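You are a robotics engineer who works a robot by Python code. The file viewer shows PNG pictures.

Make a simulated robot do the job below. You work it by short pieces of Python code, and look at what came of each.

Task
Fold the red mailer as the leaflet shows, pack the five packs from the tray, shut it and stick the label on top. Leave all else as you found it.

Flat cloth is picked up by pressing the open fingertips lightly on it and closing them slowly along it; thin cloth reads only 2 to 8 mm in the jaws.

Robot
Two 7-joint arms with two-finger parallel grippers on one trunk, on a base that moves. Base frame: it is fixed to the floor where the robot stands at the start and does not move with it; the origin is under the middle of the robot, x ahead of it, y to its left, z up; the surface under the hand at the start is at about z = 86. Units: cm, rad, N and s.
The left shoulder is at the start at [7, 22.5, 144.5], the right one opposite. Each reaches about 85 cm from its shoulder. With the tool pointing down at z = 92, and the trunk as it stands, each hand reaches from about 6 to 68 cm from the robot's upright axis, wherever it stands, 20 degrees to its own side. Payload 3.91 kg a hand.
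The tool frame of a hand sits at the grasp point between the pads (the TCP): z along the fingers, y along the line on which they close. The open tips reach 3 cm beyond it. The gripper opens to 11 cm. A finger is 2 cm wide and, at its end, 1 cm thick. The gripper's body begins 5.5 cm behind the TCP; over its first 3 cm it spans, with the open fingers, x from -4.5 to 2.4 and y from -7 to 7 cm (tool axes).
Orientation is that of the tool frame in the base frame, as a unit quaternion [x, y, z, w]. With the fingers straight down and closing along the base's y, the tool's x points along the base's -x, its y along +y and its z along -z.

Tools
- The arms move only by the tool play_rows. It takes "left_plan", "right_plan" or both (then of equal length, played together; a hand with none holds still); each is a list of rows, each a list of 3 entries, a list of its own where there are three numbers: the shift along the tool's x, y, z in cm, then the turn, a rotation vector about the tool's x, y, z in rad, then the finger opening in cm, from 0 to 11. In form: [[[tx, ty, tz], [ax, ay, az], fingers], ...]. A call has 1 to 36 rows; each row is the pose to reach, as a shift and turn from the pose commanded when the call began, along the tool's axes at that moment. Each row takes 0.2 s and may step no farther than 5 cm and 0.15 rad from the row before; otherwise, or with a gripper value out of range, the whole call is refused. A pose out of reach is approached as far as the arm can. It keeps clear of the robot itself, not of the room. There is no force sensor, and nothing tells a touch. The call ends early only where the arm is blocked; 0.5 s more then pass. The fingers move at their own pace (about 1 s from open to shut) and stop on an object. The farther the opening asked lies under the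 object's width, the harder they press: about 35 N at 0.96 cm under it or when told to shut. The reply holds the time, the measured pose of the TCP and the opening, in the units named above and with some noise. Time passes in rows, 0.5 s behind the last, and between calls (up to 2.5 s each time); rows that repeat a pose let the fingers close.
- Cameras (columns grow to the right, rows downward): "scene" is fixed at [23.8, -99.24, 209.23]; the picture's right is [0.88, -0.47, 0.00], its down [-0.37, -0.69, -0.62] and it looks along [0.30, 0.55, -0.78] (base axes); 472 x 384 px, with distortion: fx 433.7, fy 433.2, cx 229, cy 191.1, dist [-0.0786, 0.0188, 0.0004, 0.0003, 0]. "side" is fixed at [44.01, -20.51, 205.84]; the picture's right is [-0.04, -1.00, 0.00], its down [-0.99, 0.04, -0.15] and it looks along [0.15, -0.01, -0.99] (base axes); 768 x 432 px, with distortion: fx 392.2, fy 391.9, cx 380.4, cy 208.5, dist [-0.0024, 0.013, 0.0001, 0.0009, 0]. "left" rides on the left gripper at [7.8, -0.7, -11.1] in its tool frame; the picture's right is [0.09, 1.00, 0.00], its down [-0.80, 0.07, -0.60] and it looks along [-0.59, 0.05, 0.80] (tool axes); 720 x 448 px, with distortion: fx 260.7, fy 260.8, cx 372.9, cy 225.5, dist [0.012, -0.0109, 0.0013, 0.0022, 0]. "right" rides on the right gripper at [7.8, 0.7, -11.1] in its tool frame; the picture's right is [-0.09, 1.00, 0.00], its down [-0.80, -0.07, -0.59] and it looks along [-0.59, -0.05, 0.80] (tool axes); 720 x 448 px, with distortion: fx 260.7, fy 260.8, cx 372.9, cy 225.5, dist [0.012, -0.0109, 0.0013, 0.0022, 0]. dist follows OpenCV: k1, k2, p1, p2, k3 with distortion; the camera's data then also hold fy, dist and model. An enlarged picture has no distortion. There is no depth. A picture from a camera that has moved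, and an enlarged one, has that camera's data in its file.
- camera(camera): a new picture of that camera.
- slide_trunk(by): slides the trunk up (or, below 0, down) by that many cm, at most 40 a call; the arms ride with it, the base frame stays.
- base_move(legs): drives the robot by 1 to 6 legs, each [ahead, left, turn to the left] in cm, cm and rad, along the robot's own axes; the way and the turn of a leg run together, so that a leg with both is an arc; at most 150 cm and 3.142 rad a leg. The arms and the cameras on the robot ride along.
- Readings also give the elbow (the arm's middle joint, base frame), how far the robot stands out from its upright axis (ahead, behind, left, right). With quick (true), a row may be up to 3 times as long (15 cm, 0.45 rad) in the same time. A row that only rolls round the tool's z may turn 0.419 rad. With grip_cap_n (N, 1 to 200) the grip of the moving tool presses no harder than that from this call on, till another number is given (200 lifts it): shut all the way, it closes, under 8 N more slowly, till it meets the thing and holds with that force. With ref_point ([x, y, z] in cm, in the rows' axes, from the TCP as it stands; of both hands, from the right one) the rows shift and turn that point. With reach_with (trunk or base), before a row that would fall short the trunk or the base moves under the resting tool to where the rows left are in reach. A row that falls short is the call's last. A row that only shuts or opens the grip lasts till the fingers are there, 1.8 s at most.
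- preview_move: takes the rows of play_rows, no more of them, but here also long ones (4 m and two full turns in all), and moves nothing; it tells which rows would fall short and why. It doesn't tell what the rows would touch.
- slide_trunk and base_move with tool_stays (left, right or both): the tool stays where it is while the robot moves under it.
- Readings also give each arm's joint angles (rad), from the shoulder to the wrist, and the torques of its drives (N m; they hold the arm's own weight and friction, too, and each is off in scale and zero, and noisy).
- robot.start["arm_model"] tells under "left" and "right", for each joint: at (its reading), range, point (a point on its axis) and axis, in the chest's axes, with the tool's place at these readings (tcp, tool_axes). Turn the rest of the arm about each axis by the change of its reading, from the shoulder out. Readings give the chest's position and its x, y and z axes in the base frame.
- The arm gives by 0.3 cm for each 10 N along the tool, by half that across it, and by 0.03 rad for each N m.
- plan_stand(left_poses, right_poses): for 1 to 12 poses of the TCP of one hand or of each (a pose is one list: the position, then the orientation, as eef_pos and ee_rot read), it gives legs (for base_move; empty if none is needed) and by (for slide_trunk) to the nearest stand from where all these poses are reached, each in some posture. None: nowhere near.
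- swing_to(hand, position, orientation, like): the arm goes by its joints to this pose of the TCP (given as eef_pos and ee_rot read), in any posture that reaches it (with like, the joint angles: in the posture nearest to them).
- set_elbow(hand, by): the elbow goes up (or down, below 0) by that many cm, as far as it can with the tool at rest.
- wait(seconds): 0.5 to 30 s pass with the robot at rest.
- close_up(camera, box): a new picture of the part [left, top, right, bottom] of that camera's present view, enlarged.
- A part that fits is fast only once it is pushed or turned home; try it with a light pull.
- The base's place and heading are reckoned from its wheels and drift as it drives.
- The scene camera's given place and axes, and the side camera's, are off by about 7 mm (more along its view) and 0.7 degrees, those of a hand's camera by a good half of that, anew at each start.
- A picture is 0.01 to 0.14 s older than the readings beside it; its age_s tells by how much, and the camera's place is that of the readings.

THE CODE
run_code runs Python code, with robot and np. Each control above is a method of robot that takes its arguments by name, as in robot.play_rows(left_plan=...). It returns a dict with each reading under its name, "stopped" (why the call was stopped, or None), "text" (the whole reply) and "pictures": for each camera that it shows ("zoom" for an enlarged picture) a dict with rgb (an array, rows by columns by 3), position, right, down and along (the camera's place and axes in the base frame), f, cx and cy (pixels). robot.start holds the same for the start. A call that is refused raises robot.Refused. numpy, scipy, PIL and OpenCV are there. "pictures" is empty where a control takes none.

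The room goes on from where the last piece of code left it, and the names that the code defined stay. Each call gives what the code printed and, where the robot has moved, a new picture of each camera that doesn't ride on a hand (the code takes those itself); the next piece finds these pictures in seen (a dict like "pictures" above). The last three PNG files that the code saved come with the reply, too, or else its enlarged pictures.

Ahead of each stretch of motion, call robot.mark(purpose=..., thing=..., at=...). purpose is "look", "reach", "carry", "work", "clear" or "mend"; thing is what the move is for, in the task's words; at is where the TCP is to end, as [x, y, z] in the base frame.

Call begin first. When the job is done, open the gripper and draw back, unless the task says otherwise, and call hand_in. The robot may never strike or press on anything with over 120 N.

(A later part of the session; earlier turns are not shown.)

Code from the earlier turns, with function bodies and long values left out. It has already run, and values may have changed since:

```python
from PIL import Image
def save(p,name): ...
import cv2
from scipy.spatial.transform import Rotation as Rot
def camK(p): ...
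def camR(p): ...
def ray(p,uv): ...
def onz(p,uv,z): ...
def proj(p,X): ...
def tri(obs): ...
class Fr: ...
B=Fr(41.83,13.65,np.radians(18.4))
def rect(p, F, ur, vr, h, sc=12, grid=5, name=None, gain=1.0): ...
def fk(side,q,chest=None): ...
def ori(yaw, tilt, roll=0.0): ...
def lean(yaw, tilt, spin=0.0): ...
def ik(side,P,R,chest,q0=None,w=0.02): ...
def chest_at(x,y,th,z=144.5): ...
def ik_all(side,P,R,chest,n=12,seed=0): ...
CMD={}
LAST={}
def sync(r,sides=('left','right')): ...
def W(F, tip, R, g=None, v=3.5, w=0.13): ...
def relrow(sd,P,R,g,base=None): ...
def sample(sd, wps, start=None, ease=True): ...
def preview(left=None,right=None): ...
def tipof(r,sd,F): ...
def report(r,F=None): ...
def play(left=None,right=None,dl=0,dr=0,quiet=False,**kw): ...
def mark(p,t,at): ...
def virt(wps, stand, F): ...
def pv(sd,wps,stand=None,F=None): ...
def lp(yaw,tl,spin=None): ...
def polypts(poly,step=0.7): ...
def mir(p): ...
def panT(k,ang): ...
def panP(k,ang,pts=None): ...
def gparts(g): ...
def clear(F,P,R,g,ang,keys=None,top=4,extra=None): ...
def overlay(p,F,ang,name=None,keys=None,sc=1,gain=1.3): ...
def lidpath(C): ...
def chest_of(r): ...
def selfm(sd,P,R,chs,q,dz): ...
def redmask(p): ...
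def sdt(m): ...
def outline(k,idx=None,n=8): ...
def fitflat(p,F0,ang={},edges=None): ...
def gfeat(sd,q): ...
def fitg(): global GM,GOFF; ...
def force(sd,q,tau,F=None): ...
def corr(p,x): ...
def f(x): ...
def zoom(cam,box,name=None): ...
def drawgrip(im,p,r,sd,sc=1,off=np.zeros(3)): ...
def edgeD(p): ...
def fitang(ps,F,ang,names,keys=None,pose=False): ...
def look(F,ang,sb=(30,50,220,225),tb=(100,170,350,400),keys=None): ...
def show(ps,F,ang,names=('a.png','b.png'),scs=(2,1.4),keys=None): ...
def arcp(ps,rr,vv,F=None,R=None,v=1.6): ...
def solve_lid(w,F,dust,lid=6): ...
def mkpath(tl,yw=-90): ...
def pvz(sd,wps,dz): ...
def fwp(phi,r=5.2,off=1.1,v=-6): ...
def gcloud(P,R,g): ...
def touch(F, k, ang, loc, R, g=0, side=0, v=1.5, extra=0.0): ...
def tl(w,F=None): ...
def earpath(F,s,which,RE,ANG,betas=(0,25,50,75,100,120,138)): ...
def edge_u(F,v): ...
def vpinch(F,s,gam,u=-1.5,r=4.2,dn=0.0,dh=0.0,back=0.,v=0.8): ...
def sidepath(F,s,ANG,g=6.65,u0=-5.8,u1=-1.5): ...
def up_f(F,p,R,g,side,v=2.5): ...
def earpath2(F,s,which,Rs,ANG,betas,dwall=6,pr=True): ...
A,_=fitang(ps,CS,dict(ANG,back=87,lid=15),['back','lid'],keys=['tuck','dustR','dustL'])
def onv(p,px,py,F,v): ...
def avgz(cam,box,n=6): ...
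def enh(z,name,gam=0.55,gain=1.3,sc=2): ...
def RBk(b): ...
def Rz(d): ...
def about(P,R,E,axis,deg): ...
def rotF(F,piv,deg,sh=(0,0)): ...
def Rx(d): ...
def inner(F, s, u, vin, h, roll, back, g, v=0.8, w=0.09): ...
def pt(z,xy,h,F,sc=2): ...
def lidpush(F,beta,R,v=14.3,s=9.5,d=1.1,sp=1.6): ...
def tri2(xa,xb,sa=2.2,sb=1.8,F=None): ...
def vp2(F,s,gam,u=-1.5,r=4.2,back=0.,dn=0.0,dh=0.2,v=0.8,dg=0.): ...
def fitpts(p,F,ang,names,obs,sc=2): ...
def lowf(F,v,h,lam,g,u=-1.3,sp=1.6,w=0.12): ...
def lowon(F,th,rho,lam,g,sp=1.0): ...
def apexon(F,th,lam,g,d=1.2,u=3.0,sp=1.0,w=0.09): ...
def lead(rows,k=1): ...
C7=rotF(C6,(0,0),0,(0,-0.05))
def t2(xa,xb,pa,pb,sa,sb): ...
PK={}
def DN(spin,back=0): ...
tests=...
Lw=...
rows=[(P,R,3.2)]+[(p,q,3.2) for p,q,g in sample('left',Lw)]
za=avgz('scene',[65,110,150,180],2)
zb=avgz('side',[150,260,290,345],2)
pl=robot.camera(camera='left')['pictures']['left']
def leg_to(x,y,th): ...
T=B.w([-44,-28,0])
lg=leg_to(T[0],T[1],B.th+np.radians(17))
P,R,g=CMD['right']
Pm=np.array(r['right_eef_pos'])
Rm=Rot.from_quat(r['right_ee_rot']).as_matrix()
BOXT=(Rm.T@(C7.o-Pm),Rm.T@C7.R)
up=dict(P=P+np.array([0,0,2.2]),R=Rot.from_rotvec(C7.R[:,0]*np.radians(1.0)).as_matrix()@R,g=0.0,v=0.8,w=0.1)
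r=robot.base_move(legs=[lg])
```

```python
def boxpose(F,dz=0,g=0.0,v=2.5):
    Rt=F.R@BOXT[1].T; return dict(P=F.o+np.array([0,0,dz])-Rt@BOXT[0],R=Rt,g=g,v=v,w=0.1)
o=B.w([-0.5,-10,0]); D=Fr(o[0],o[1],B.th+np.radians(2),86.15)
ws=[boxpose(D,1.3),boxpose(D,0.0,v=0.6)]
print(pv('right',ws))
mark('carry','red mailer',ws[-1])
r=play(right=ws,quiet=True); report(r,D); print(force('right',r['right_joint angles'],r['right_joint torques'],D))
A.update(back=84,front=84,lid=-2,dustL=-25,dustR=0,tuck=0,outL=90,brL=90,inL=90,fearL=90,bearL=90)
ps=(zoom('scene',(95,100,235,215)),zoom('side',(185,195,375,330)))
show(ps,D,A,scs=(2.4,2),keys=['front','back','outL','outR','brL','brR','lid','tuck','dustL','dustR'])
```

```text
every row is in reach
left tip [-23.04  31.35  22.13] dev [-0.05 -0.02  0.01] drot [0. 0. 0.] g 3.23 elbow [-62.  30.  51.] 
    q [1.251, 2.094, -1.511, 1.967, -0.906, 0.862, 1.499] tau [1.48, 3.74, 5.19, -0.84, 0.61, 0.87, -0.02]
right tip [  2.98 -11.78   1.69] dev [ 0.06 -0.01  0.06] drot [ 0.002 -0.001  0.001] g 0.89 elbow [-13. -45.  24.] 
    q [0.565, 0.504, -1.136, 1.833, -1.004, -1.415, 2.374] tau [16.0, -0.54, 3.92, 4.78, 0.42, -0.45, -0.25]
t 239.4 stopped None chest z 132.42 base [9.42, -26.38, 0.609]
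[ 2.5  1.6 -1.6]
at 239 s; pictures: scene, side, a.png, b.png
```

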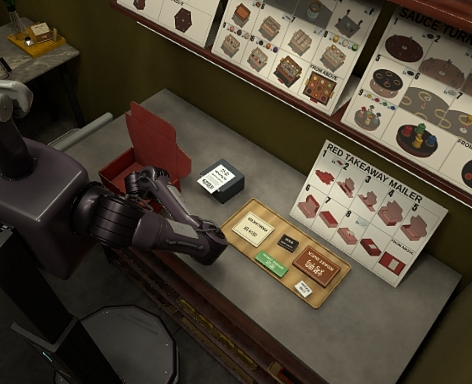

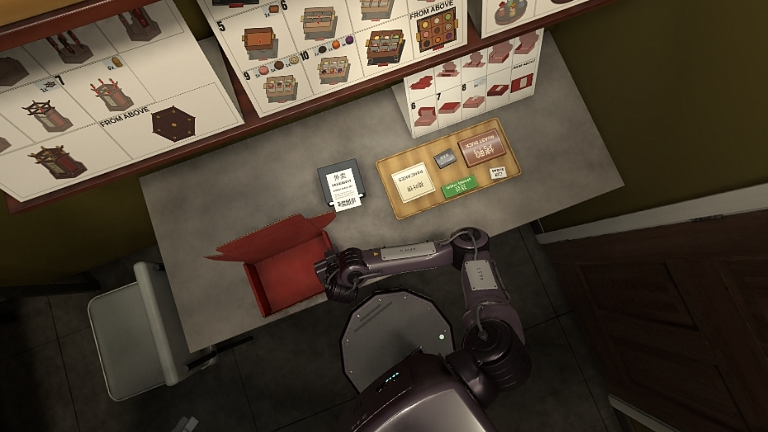

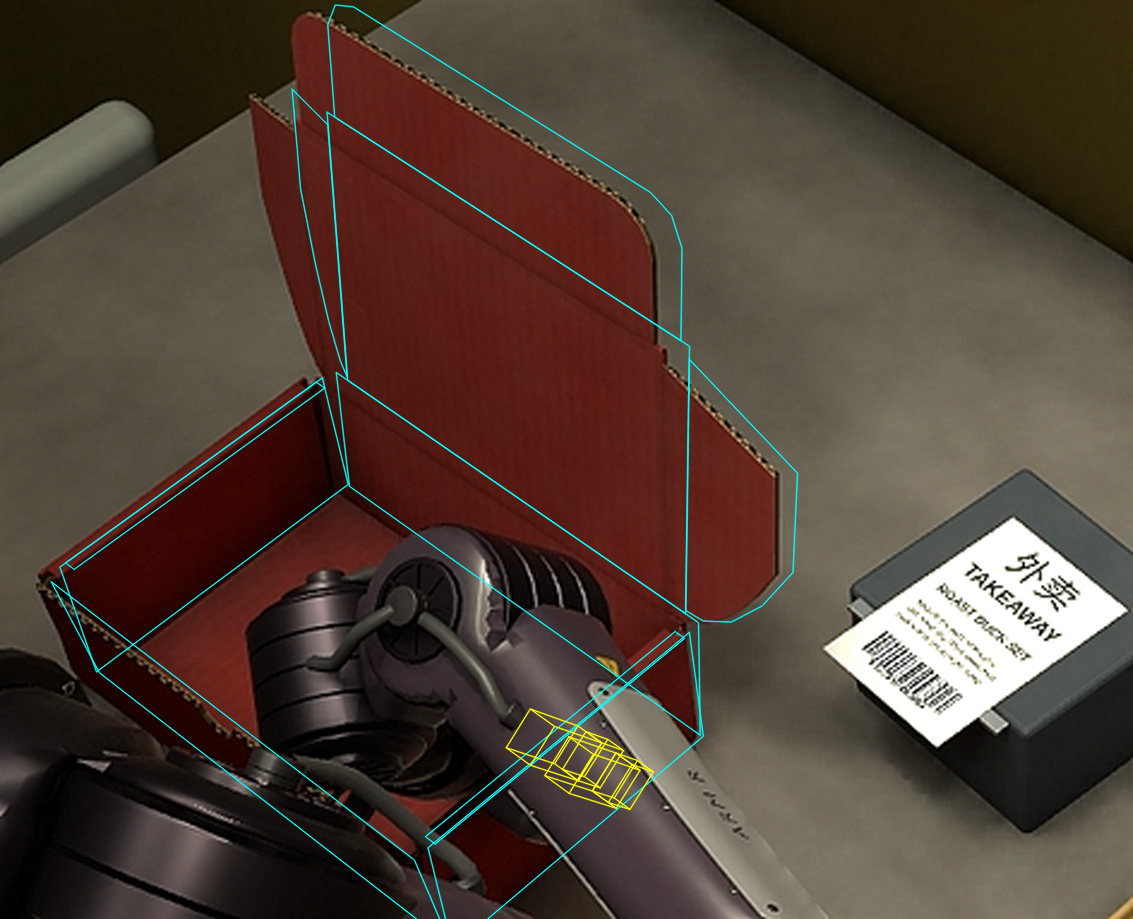

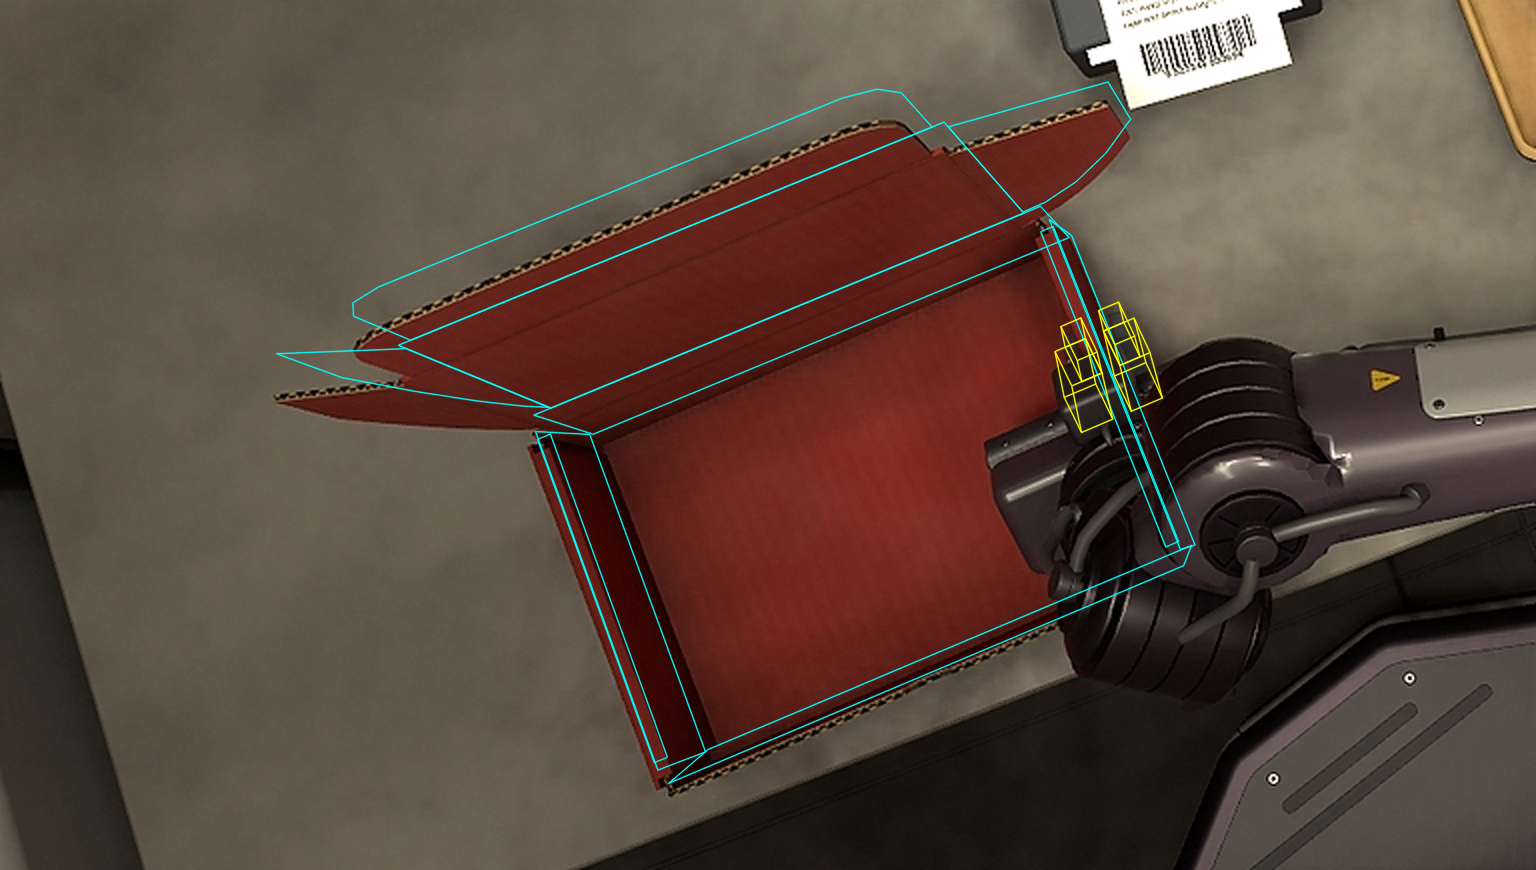

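```python
OFF=np.array([0.5,-0.3,0])  # hand frame minus camera frame, in B axes
P,R,g=CMD['right']
def above(k,h,spin,g,v=4.2,du=(0,0)): 
    c=PK[k]['c']+OFF; return W(B,(c[0]+du[0],c[1]+du[1],h),DN(spin+PK[k]['yaw']),g,v=v,w=0.14)
Rw=[W(D,(2.6,-11.8,5),RBk(32),3.5,v=3),W(D,(1.5,-12.5,11),RBk(25),3.5,v=3.5),W(B,(2,-36,14),DN(25,12),10.6,v=4.5,w=0.14),W(B,(11,-64,12),DN(72,2),10.6,v=4.5,w=0.14),above('duck',7,90,10.6)]
print(pv('right',Rw))
rows=sample('right',Rw,start=(P,R,3.5))
rows=[(P,R,3.5)]*2+[(p,q,3.5 if g<3.6 else 10.6) for p,q,g in rows]
mark('reach','roast duck pack',above('duck',0.65,90,10.6))
r=play(right=rows,quiet=True); report(r,B)
pr=robot.camera(camera='right')['pictures']['right']
def drawpk(p,name,sc=2,off=OFF,gain=1.0):
    im=cv2.resize(np.clip(np.asarray(p['rgb']).astype(float)*gain,0,255).astype('uint8'),None,fx=sc,fy=sc,interpolation=cv2.INTER_CUBIC)
    for k,q in PK.items():
        X=q['c']+off+np.array([[1,1,0],[1,-1,0],[-1,-1,0],[-1,1,0]])*np.array([q['lu'],q['lv'],0])/2@Rz(q['yaw']).T
        X=np.concatenate([np.linspace(a,b,6) for a,b in zip(X,np.roll(X,-1,0))]); Xw=B.w(X)
        if ((Xw-p['position'])@p['along']).min()<1: continue
        uv=(proj(p,Xw)+0.5)*sc-0.5
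        if np.abs(uv).max()<1e4: cv2.polylines(im,[(uv*8).astype('int32')],True,(0,255,255),1,cv2.LINE_AA,3)
    Image.fromarray(im).save(name); return im
drawpk(pr,'r.png')
zb=avgz('side',[190,215,345,325],2); enh(zb,'b.png',0.6,1.5,1.8)
```

```text
right: row 3, 4, 5 (row 3: the arm would meet the robot's body; short by 5.7 cm and 0.192 rad; another posture of the arm reaches the last pose
left tip [-24.62  20.53  22.27] dev [-0.05 -0.03  0.  ] drot [0. 0. 0.] g 3.23 elbow [-63.  18.  51.] 
    q [1.251, 2.091, -1.515, 1.965, -0.902, 0.86, 1.499] tau [1.75, 4.05, 5.33, -0.59, 0.54, 0.89, 0.0]
right tip [  1.76 -30.    12.54] dev [-14.98  46.36   5.39] drot [ 0.22  -0.254 -1.3  ] g 10.63 elbow [-30. -50.  17.] 
    q [-0.073, 0.122, -0.276, 2.231, -0.208, -1.859, 0.522] tau [10.51, -0.67, 0.23, 6.2, -0.05, 0.05, -0.08]
t 243.4 stopped None chest z 132.61 base [9.42, -26.38, 0.609]
at 243 s; pictures: scene, side, r.png, b.png
```

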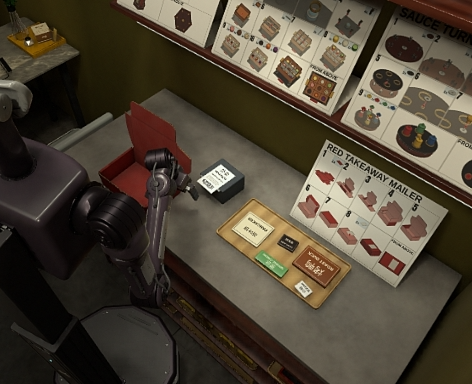

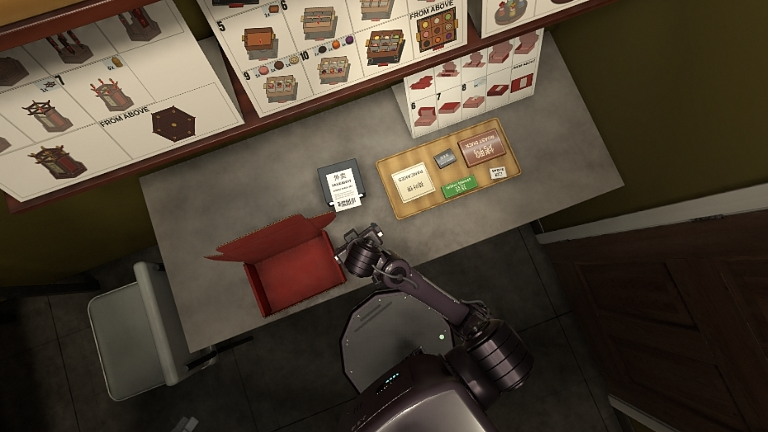

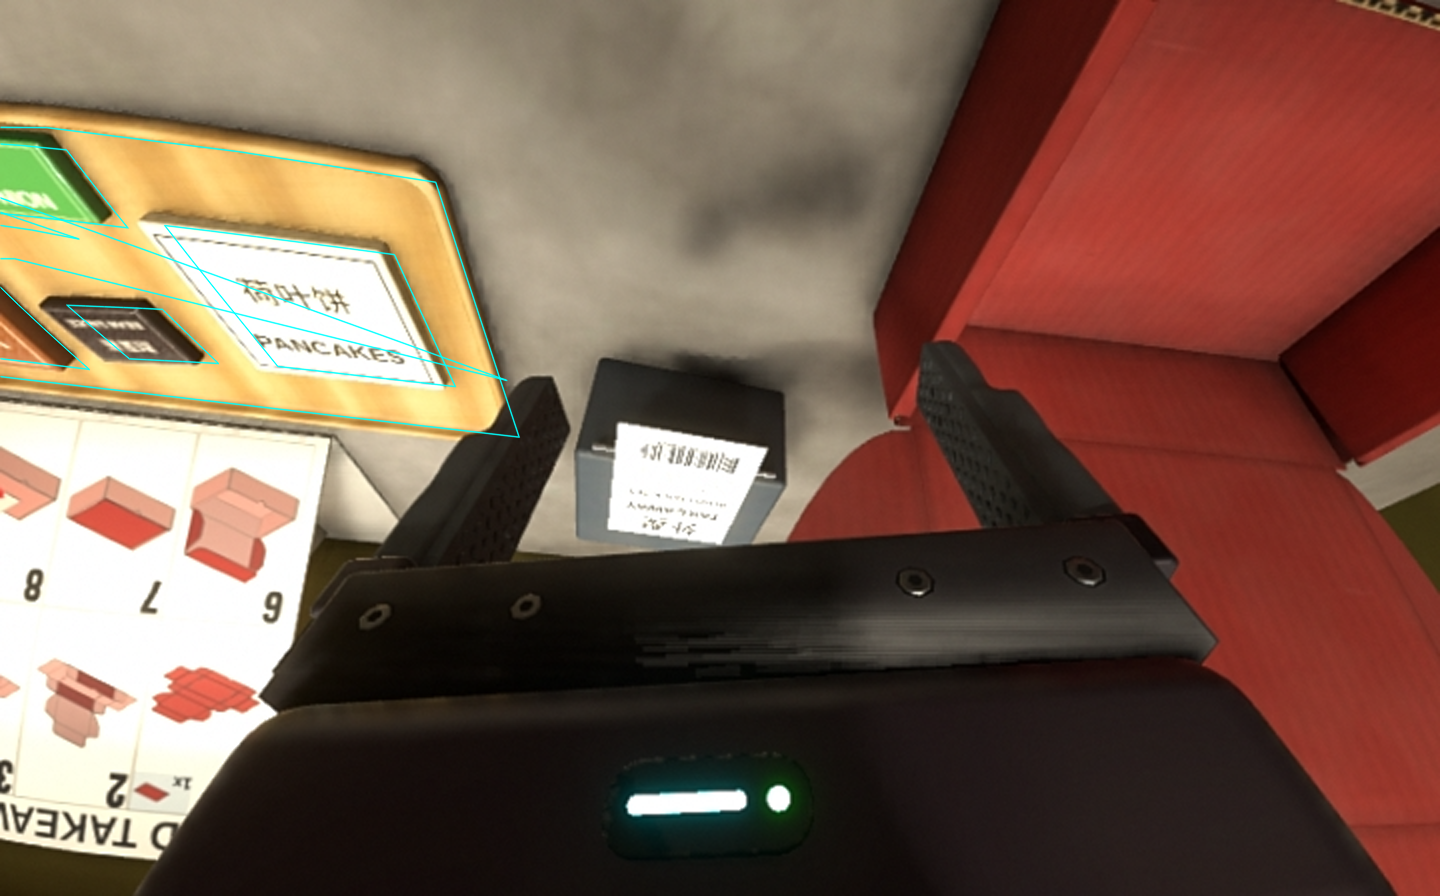

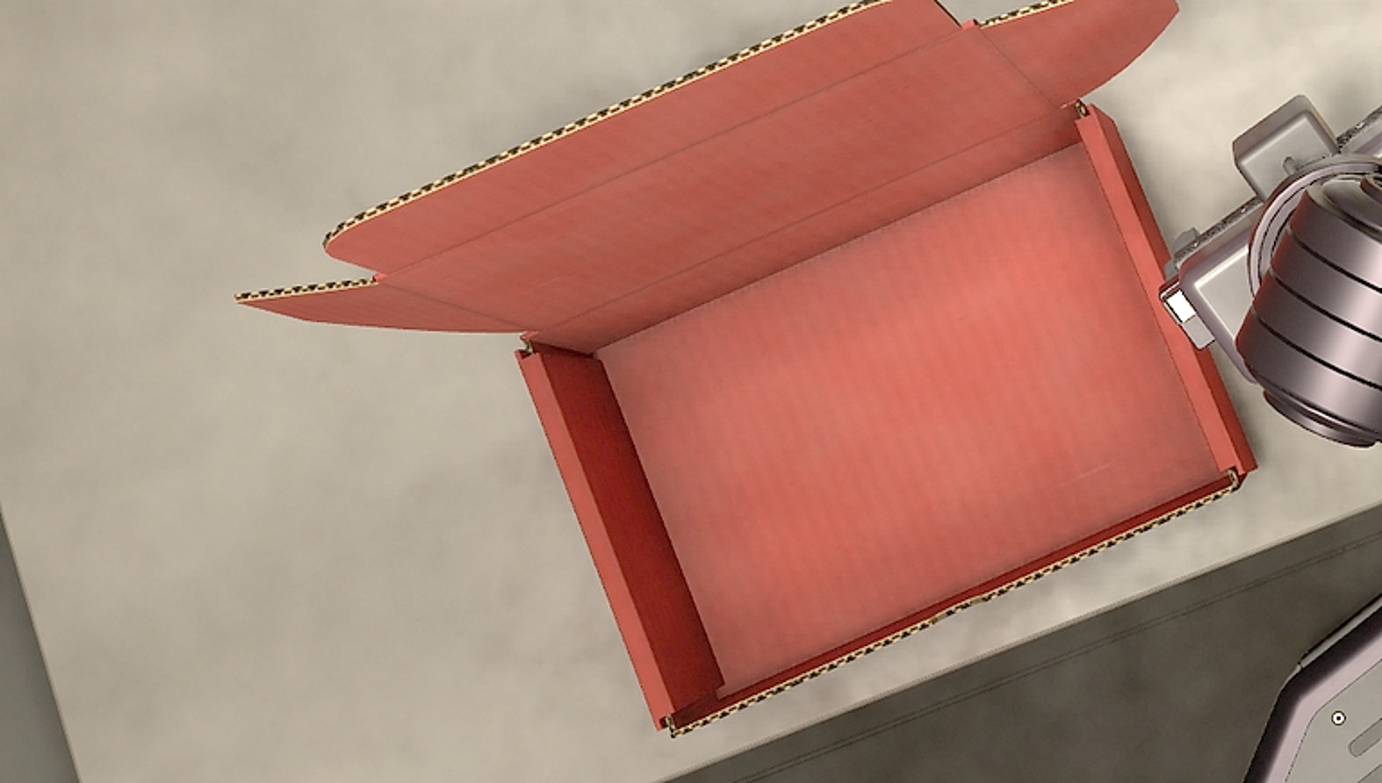

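```python
print(r['text'][-400:])
sync(r,['right']); CMD['right'][2]=10.6
_play=play
def play(left=None,right=None,**kw):
    r=_play(left=left,right=right,**kw)
    if 'short' in r['text'] and not r['stopped']:
        print('FELL SHORT',r['text'][-250:]); sync(r,[s for s,w in (('left',left),('right',right)) if w])
    return r
def ok(sd,wps,dz=0):
    t=pvz(sd,wps,dz) if dz else pv(sd,wps)
    if 'every row' not in t: print(sd,t)
    return 'every row' in t
Rw=[W(B,(7,-45,12),DN(45,4),10.6,v=4.5,w=0.14),W(B,(12,-64,11),DN(78,0),10.6,v=4.5,w=0.14),above('duck',7,90,10.6),above('duck',0.65,90,10.6)]
back=[above('duck',7,90,10.6),W(B,(8,-55,10),DN(90,0),10.6),W(B,(2,-30,10.5),DN(90,0),10.6),W(D,(0.3,3,10.5),DN(90,0),10.6),W(D,(0.3,3,0.5),DN(90,0),10.6)]
for dz in (0,6,9): print(dz,ok('right',Rw+back,dz))
```

```text
an: row 8 (row 8: the arm would meet the robot's body; short by 2.0 cm and 0.07 rad)
right joints allow a turn about the tool's z of: [2.967, 0.0]
trunk travel left (down, up): [-82.1, 11.9]
robot x, y, heading: [9.42, -26.38, 0.609]
stands out: [44.5, 26.5, 61.5, 31.5]
chest position: [9.36, -26.15, 132.61]
chest axes: [[0.8185, 0.5745, -0.0016], [-0.5745, 0.8185, -0.0017], [0.0004, 0.0023, 1.0]]
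right right: row 1, 2, 3, 4, 5, 6, 7, 8, 9 (row 1: the arm would meet the robot's body; short by 16.1 cm and 0.576 rad; another posture of the arm reaches the last pose
0 False
right right: row 1, 2, 3, 4, 5, 6, 7, 8, 9 (row 1: the arm would meet the robot's body; short by 17.3 cm and 0.576 rad; another posture of the arm reaches the last pose
6 False
right right: row 1, 2, 3, 4, 5, 6, 7, 8, 9 (row 1: the arm would meet the robot's body; short by 18.6 cm and 0.576 rad; another posture of the arm reaches the last pose
9 False
at 243 s; pictures: scene, side
```

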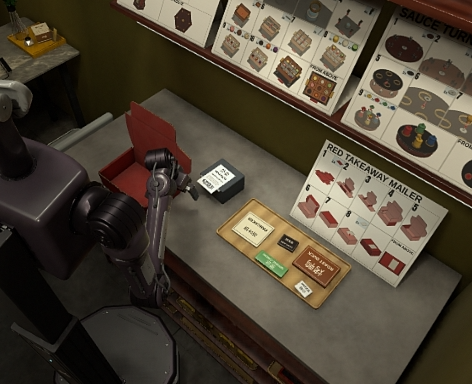

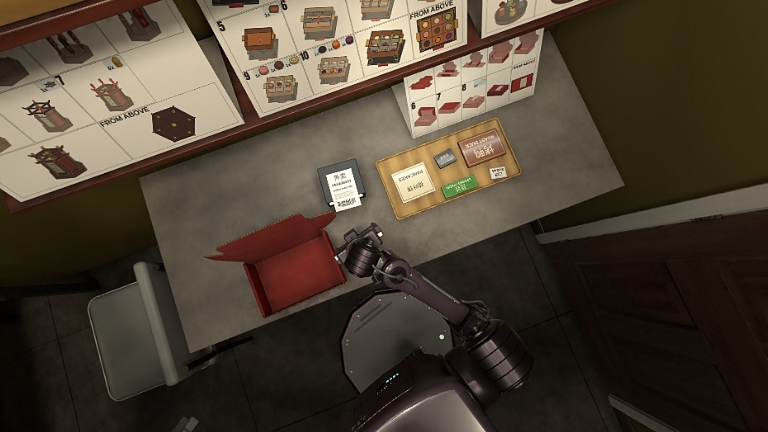

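```python
Rw=[W(B,(6,-44,12),DN(-20,4),10.6,v=4.5,w=0.14),W(B,(12,-66,10),DN(-72,0),10.6,v=4.5,w=0.14),above('duck',7,-90,10.6),above('duck',0.65,-90,10.6)]
back=[above('duck',7,-90,10.6),W(B,(8,-55,10),DN(-90,0),10.6),W(B,(2,-30,10.5),DN(-90,0),10.6),W(D,(0.3,3,10.5),DN(-90,0),10.6),W(D,(0.3,3,0.5),DN(-90,0),10.6)]
for dz in (0,6): print(dz,ok('right',Rw+back,dz))
sug=[W(D,(0.3,3,10.5),DN(-90,0),10.6),W(B,(2,-35,10.5),DN(-70,0),10.6),above('sugar',7,0,10.6),above('sugar',0.6,0,10.6)]
print(ok('right',Rw+back+sug))
```

```text
right right: row 1, 2, 6, 7, 8, 9 (row 1: the arm would meet the robot's body; short by 11.7 cm and 0.506 rad; another posture of the arm reaches the last pose
0 False
right right: row 8, 9 (row 8: the arm would meet the robot's body; short by 4.5 cm and 0.0 rad; another posture of the arm reaches the last pose
6 False
right right: row 1, 2, 6, 7, 8, 9, 10, 11, 12, 13 (row 1: the arm would meet the robot's body; short by 11.7 cm and 0.506 rad; another posture of the arm reaches the last pose
False
at 243 s; pictures: scene, side
```

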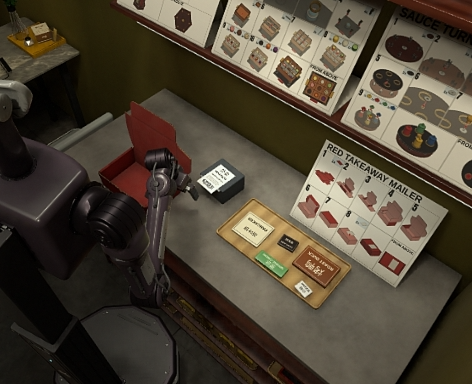

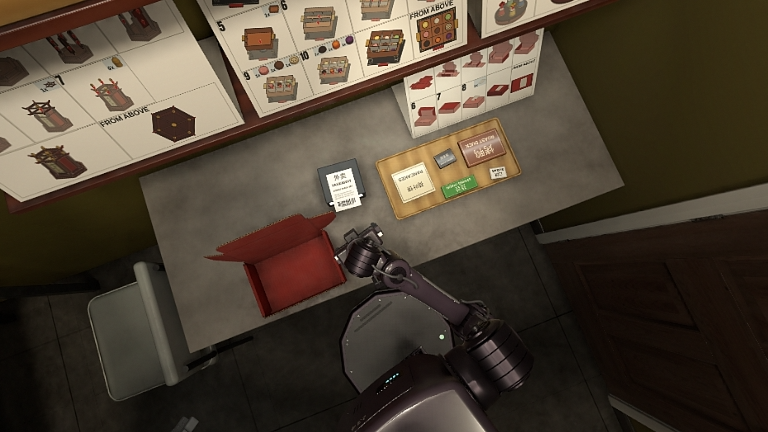

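```python
def trip(k,spin,tgt,sp2=None):
    sp2=spin if sp2 is None else sp2
    return [W(B,(6,-44,12),DN(spin*0.45,3),10.6),above(k,7,spin,10.6),above(k,0.65,spin,10.6),above(k,7,spin,10.6),W(B,(2,-30,10.5),DN(sp2,0),10.6),W(D,(tgt[0],tgt[1],10.5),DN(sp2,0),10.6),W(D,(tgt[0],tgt[1],0.5),DN(sp2,0),10.6),W(D,(tgt[0],tgt[1],10.5),DN(sp2,0),10.6)]
for dz in (7,9,11.8):
    for spin in (-90,90):
        for tgt in ((0.3,3),(0.3,-3.5)):
            print(dz,spin,tgt,pvz('right',trip('duck',spin,tgt),dz)[:150])
```

```text
7 -90 (0.3, 3) right: row 6, 7, 8 (row 6: the arm would meet the robot's body; short by 4.5 cm and 0.0 rad; another posture of the arm reaches the last pose
7 -90 (0.3, -3.5) every row is in reach
7 90 (0.3, 3) right: row 1, 2, 3, 4, 5, 6, 7, 8 (row 1: the arm would meet the robot's body; short by 16.5 cm and 0.506 rad; another posture of the arm reaches the 
7 90 (0.3, -3.5) right: row 1, 2, 3, 4, 5, 6, 7, 8 (row 1: the arm would meet the robot's body; short by 16.5 cm and 0.506 rad; another posture of the arm reaches the 
9 -90 (0.3, 3) right: row 6, 7, 8 (row 6: the arm would meet the robot's body; short by 5.3 cm and 0.0 rad; another posture of the arm reaches the last pose
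9 -90 (0.3, -3.5) every row is in reach
9 90 (0.3, 3) right: row 1, 2, 3, 4, 5, 6, 7, 8 (row 1: the arm would meet the robot's body; short by 17.5 cm and 0.506 rad; another posture of the arm reaches the 
9 90 (0.3, -3.5) right: row 1, 2, 3, 4, 5, 6, 7, 8 (row 1: the arm would meet the robot's body; short by 17.5 cm and 0.506 rad; another posture of the arm reaches the 
11.8 -90 (0.3, 3) right: row 6, 7, 8 (row 6: the arm would meet the robot's body; short by 6.4 cm and 0.0 rad; the last pose is in reach with the trunk moved by -5.0 cm
11.8 -90 (0.3, -3.5) every row is in reach
11.8 90 (0.3, 3) right: row 1, 2, 3, 4, 5, 6, 7, 8 (row 1: the arm would meet the robot's body; short by 19.1 cm and 0.506 rad; another posture of the arm reaches the 
11.8 90 (0.3, -3.5) right: row 1, 2, 3, 4, 5, 6, 7, 8 (row 1: the arm would meet the robot's body; short by 19.1 cm and 0.506 rad; another posture of the arm reaches the
at 243 s; pictures: scene, side
```

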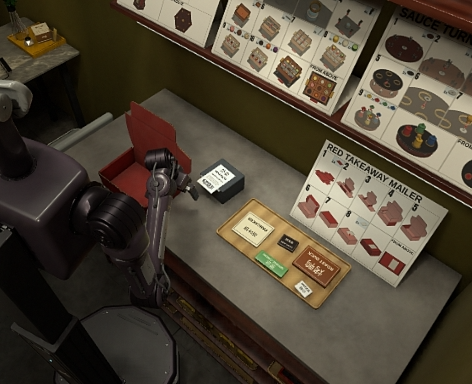

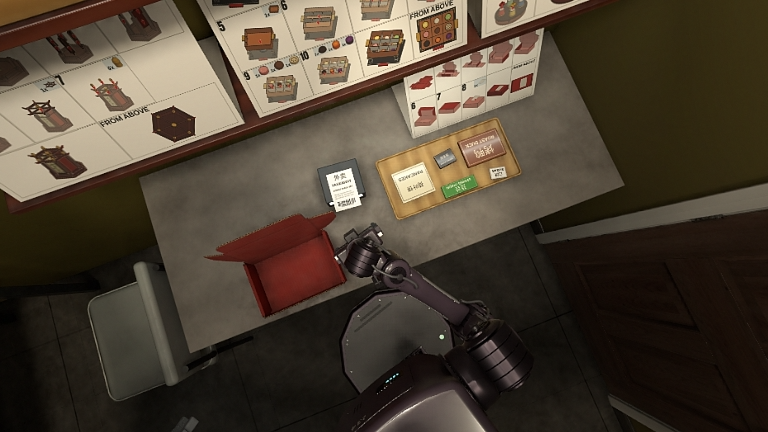

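```python
mark('reach','roast duck pack',above('duck',0.65,-90,10.6))
r=robot.slide_trunk(by=11.5); LAST['r']=r; sync(r)
Rw=[W(B,(8,-50,17),DN(-35,3),10.6,v=4.5,w=0.14),W(B,(14,-72,9),DN(-82,0),10.6,v=4.5,w=0.14),above('duck',5.5,-90,10.6,v=3)]
if ok('right',Rw+[above('duck',0.65,-90,10.6)]):
    r=play(right=Rw,quiet=True); report(r,B)
    pr=robot.camera(camera='right')['pictures']['right']; drawpk(pr,'r.png')
    zb=zoom('side',(380,100,540,230)); im=drawpk(zb,'b.png',off=0*OFF); drawgrip(im,zb,r,'right',2); Image.fromarray(im).save('b.png')
```

```text
left tip [-24.54  20.52  33.82] dev [ 0.09 -0.14  0.05] drot [ 0.    -0.001 -0.002] g 3.23 elbow [-63.  18.  62.] 
    q [1.246, 2.093, -1.511, 1.962, -0.902, 0.864, 1.496] tau [1.32, 3.96, 5.33, -0.58, 0.53, 0.92, -0.03]
right tip [ 15.93 -76.51   5.51] dev [ 0.13 -0.11  0.01] drot [ 0.003  0.002 -0.005] g 10.63 elbow [-13. -57.  35.] 
    q [0.494, 0.438, 0.749, 0.766, 0.283, -1.41, 0.742] tau [16.11, 8.84, -0.64, 7.05, -0.04, -0.15, -0.08]
t 249.6 stopped None chest z 144.03 base [9.42, -26.38, 0.609]
at 250 s; pictures: scene, side, r.png, b.png
```

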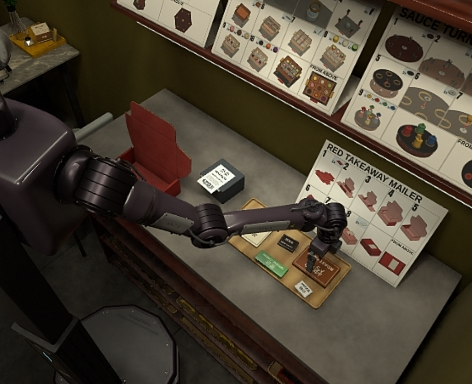

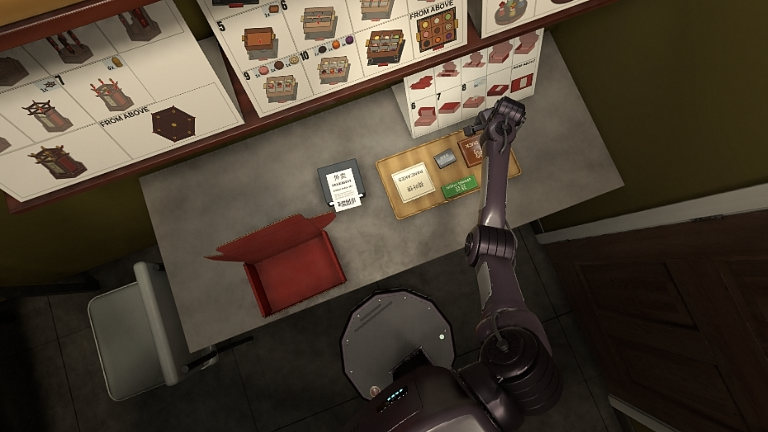

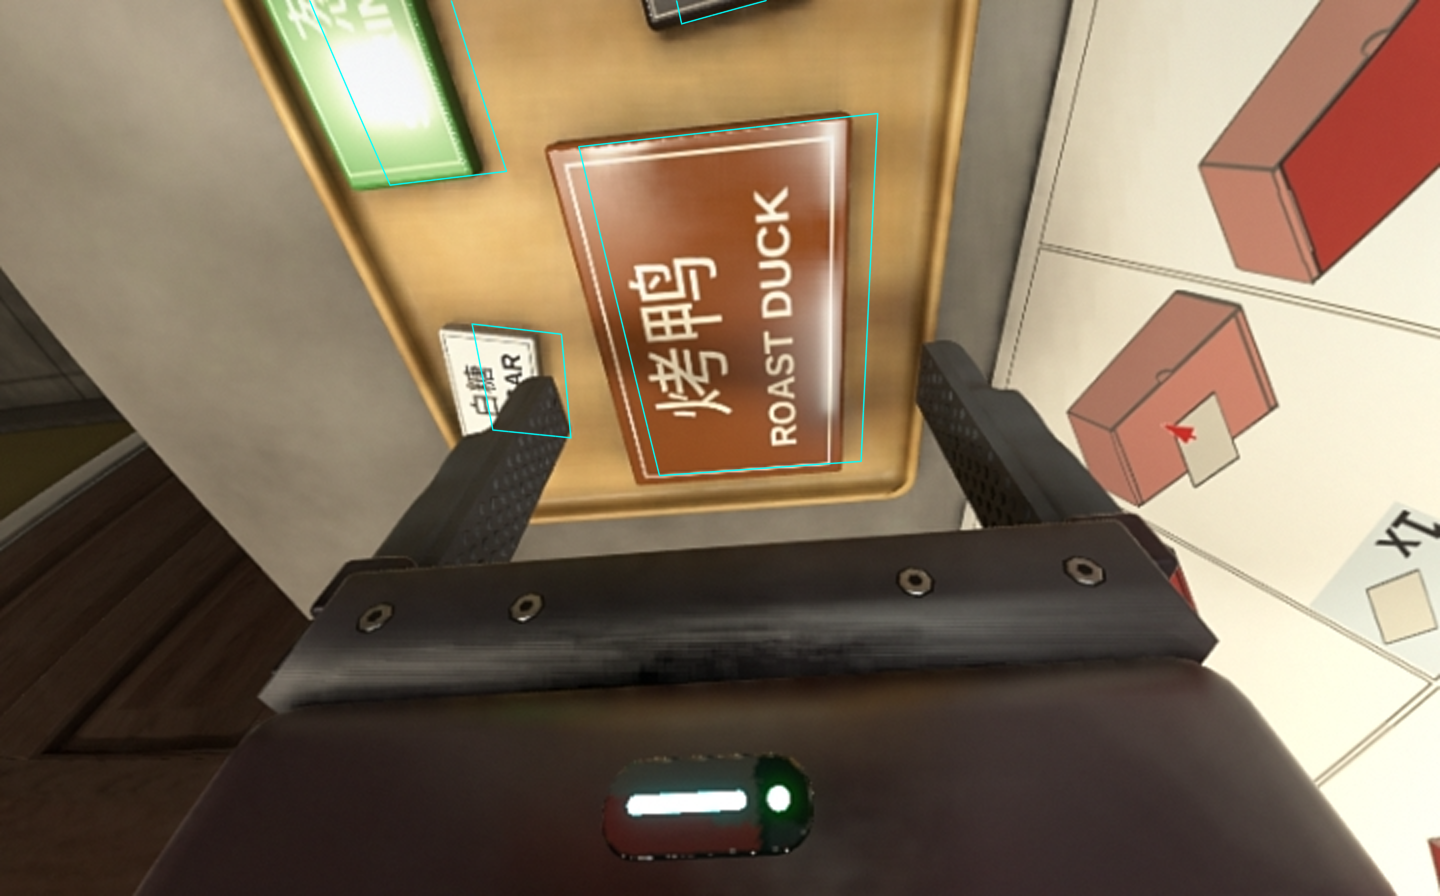

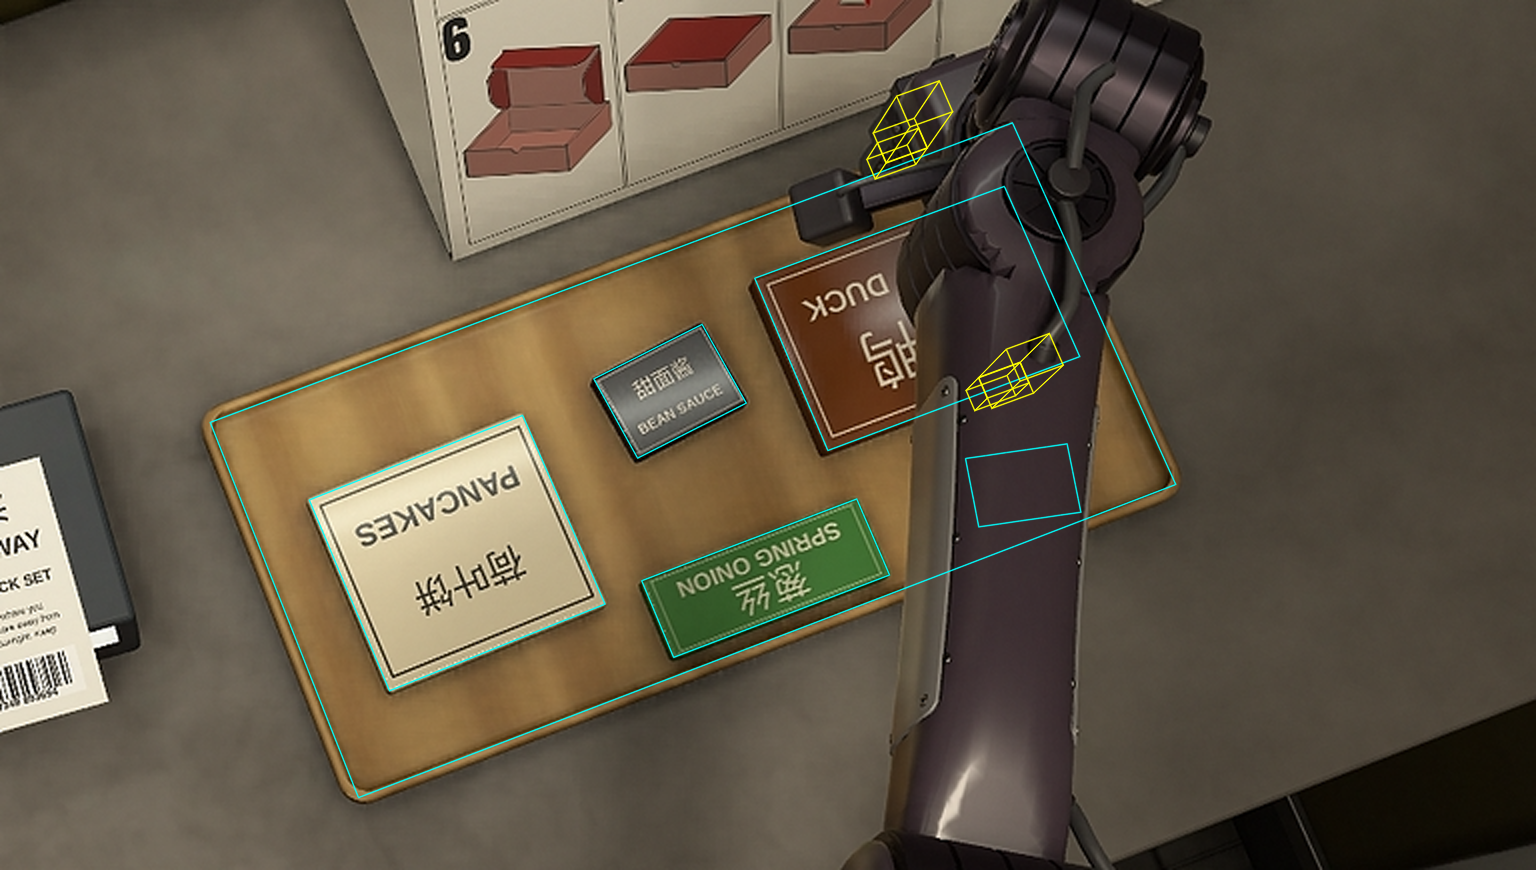

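```python
import inspect
r=LAST['r']
p=robot.camera(camera='right')['pictures']['right']
im=drawpk(p,'a.png',2,off=np.array([-0.3,-0.2,0]))
im=drawgrip(im,p,r,'right',2); Image.fromarray(im).save('a.png')
Image.fromarray(np.asarray(p['rgb'])).resize((1440,896),Image.BICUBIC).save('b.png')
report(r,B)
print(p['position'],B.l(p['position']))
ps=robot.camera(camera='side')['pictures']['side']
Image.fromarray(np.asarray(ps['rgb'])).resize((1536,864),Image.BICUBIC).save('c.png')
```

```text
left tip [-24.54  20.52  33.82] dev [ 0.09 -0.14  0.05] drot [ 0.    -0.001 -0.002] g 3.23 elbow [-63.  18.  62.] 
    q [1.246, 2.093, -1.511, 1.962, -0.902, 0.864, 1.496] tau [1.32, 3.96, 5.33, -0.58, 0.53, 0.92, -0.03]
right tip [ 15.93 -76.51   5.51] dev [ 0.13 -0.11  0.01] drot [ 0.003  0.002 -0.005] g 10.63 elbow [-13. -57.  35.] 
    q [0.494, 0.438, 0.749, 0.766, 0.283, -1.41, 0.742] tau [16.11, 8.84, -0.64, 7.05, -0.04, -0.15, -0.08]
t 249.6 stopped None chest z 144.03 base [9.42, -26.38, 0.609]
[ 79.3  -46.26 105.79] [ 16.64385035 -68.67453127  19.79      ]
at 250 s; pictures: a.png, b.png, c.png
```

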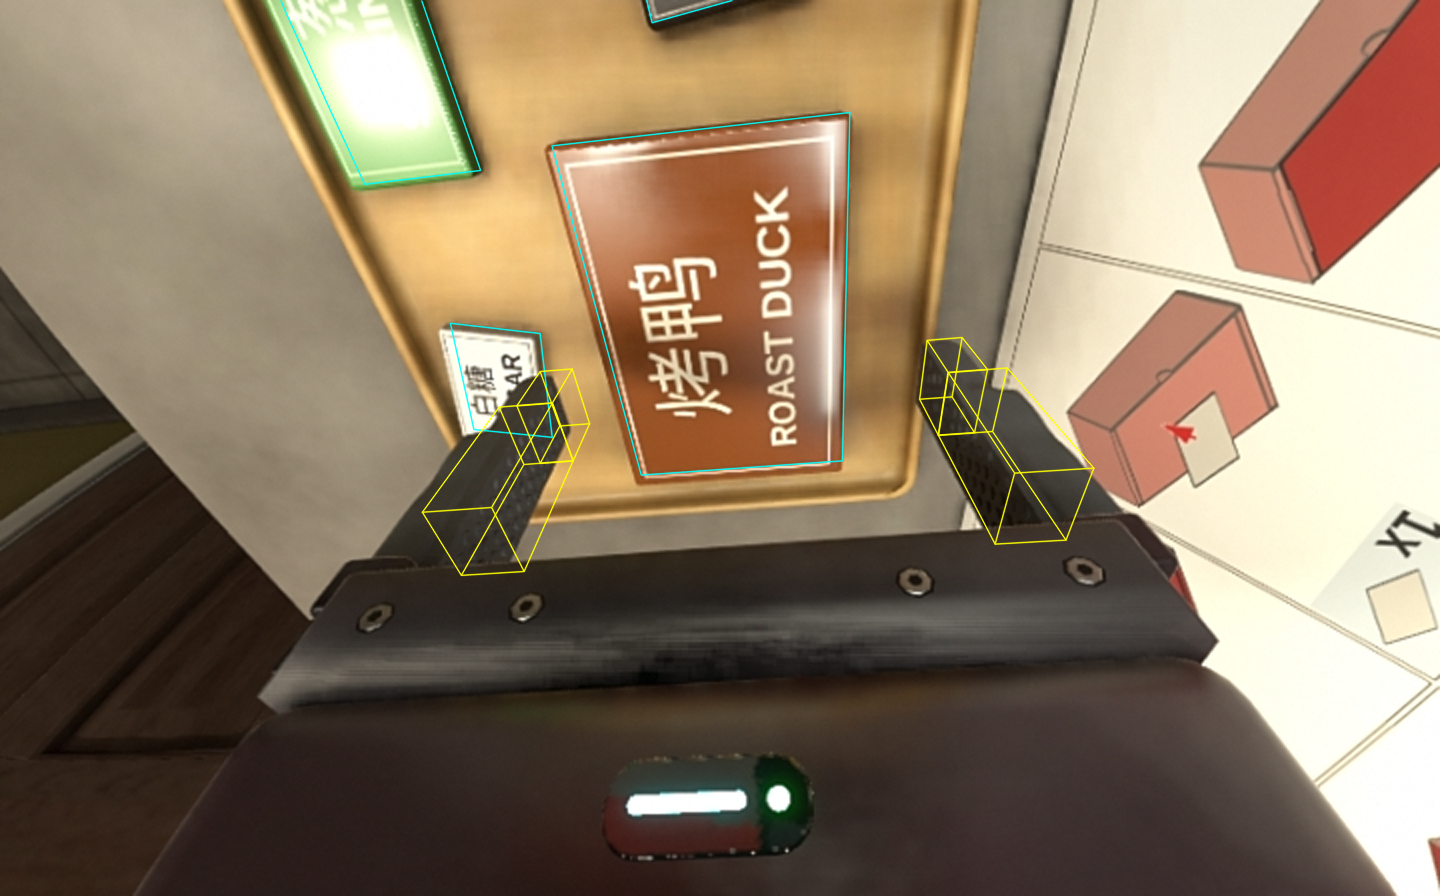

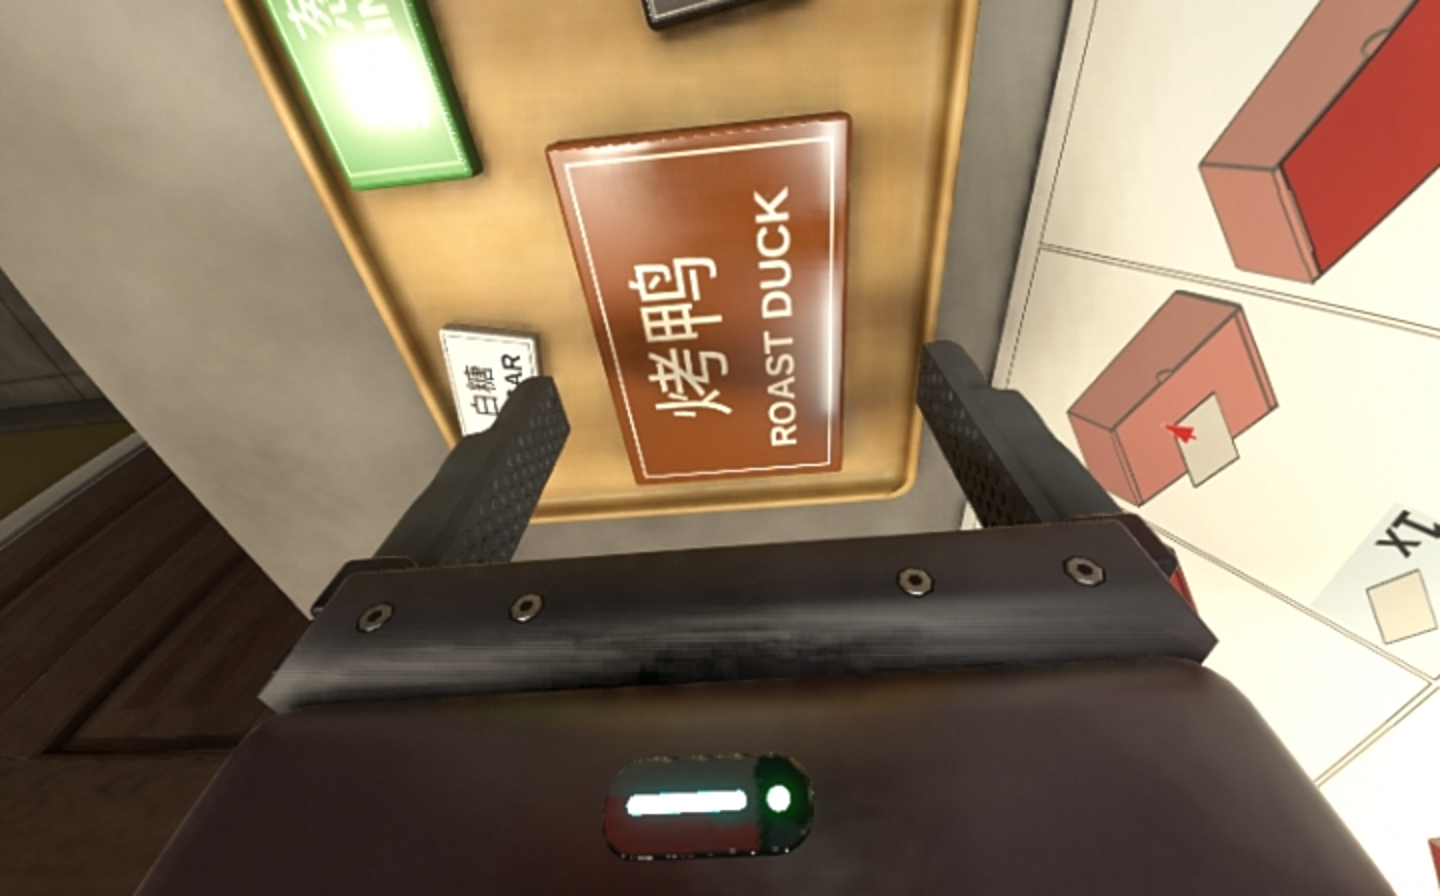

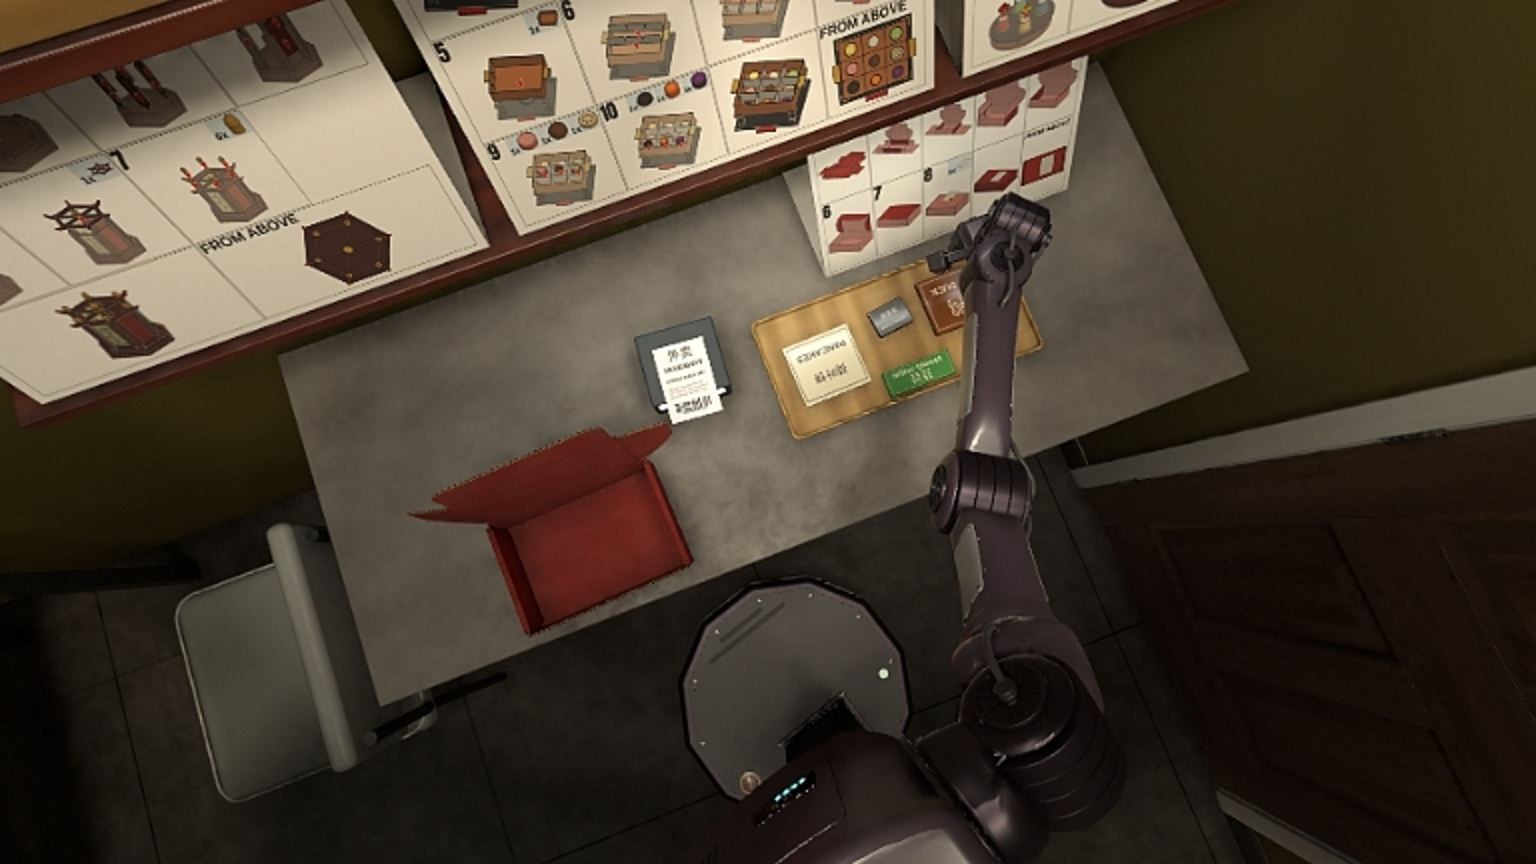

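```python
OFF=np.array([0.0,-0.2,0])
dsc=[above('duck',0.7,-90,10.6,v=2.2)]
car=[above('duck',4,-90,8,v=3),W(B,(13,-70,9),DN(-90),8,v=4.2),W(B,(6,-52,11.5),DN(-90),8,v=4.5),W(B,(0.5,-32,12),DN(-89),8,v=4.5),W(D,(0,-4.2,11),DN(-90),8,v=4.5)]
print(ok('right',dsc+car+[W(D,(0,-4.2,0.6),DN(-90),8)]))
```

```text
True
at 250 s; pictures: scene, side
```

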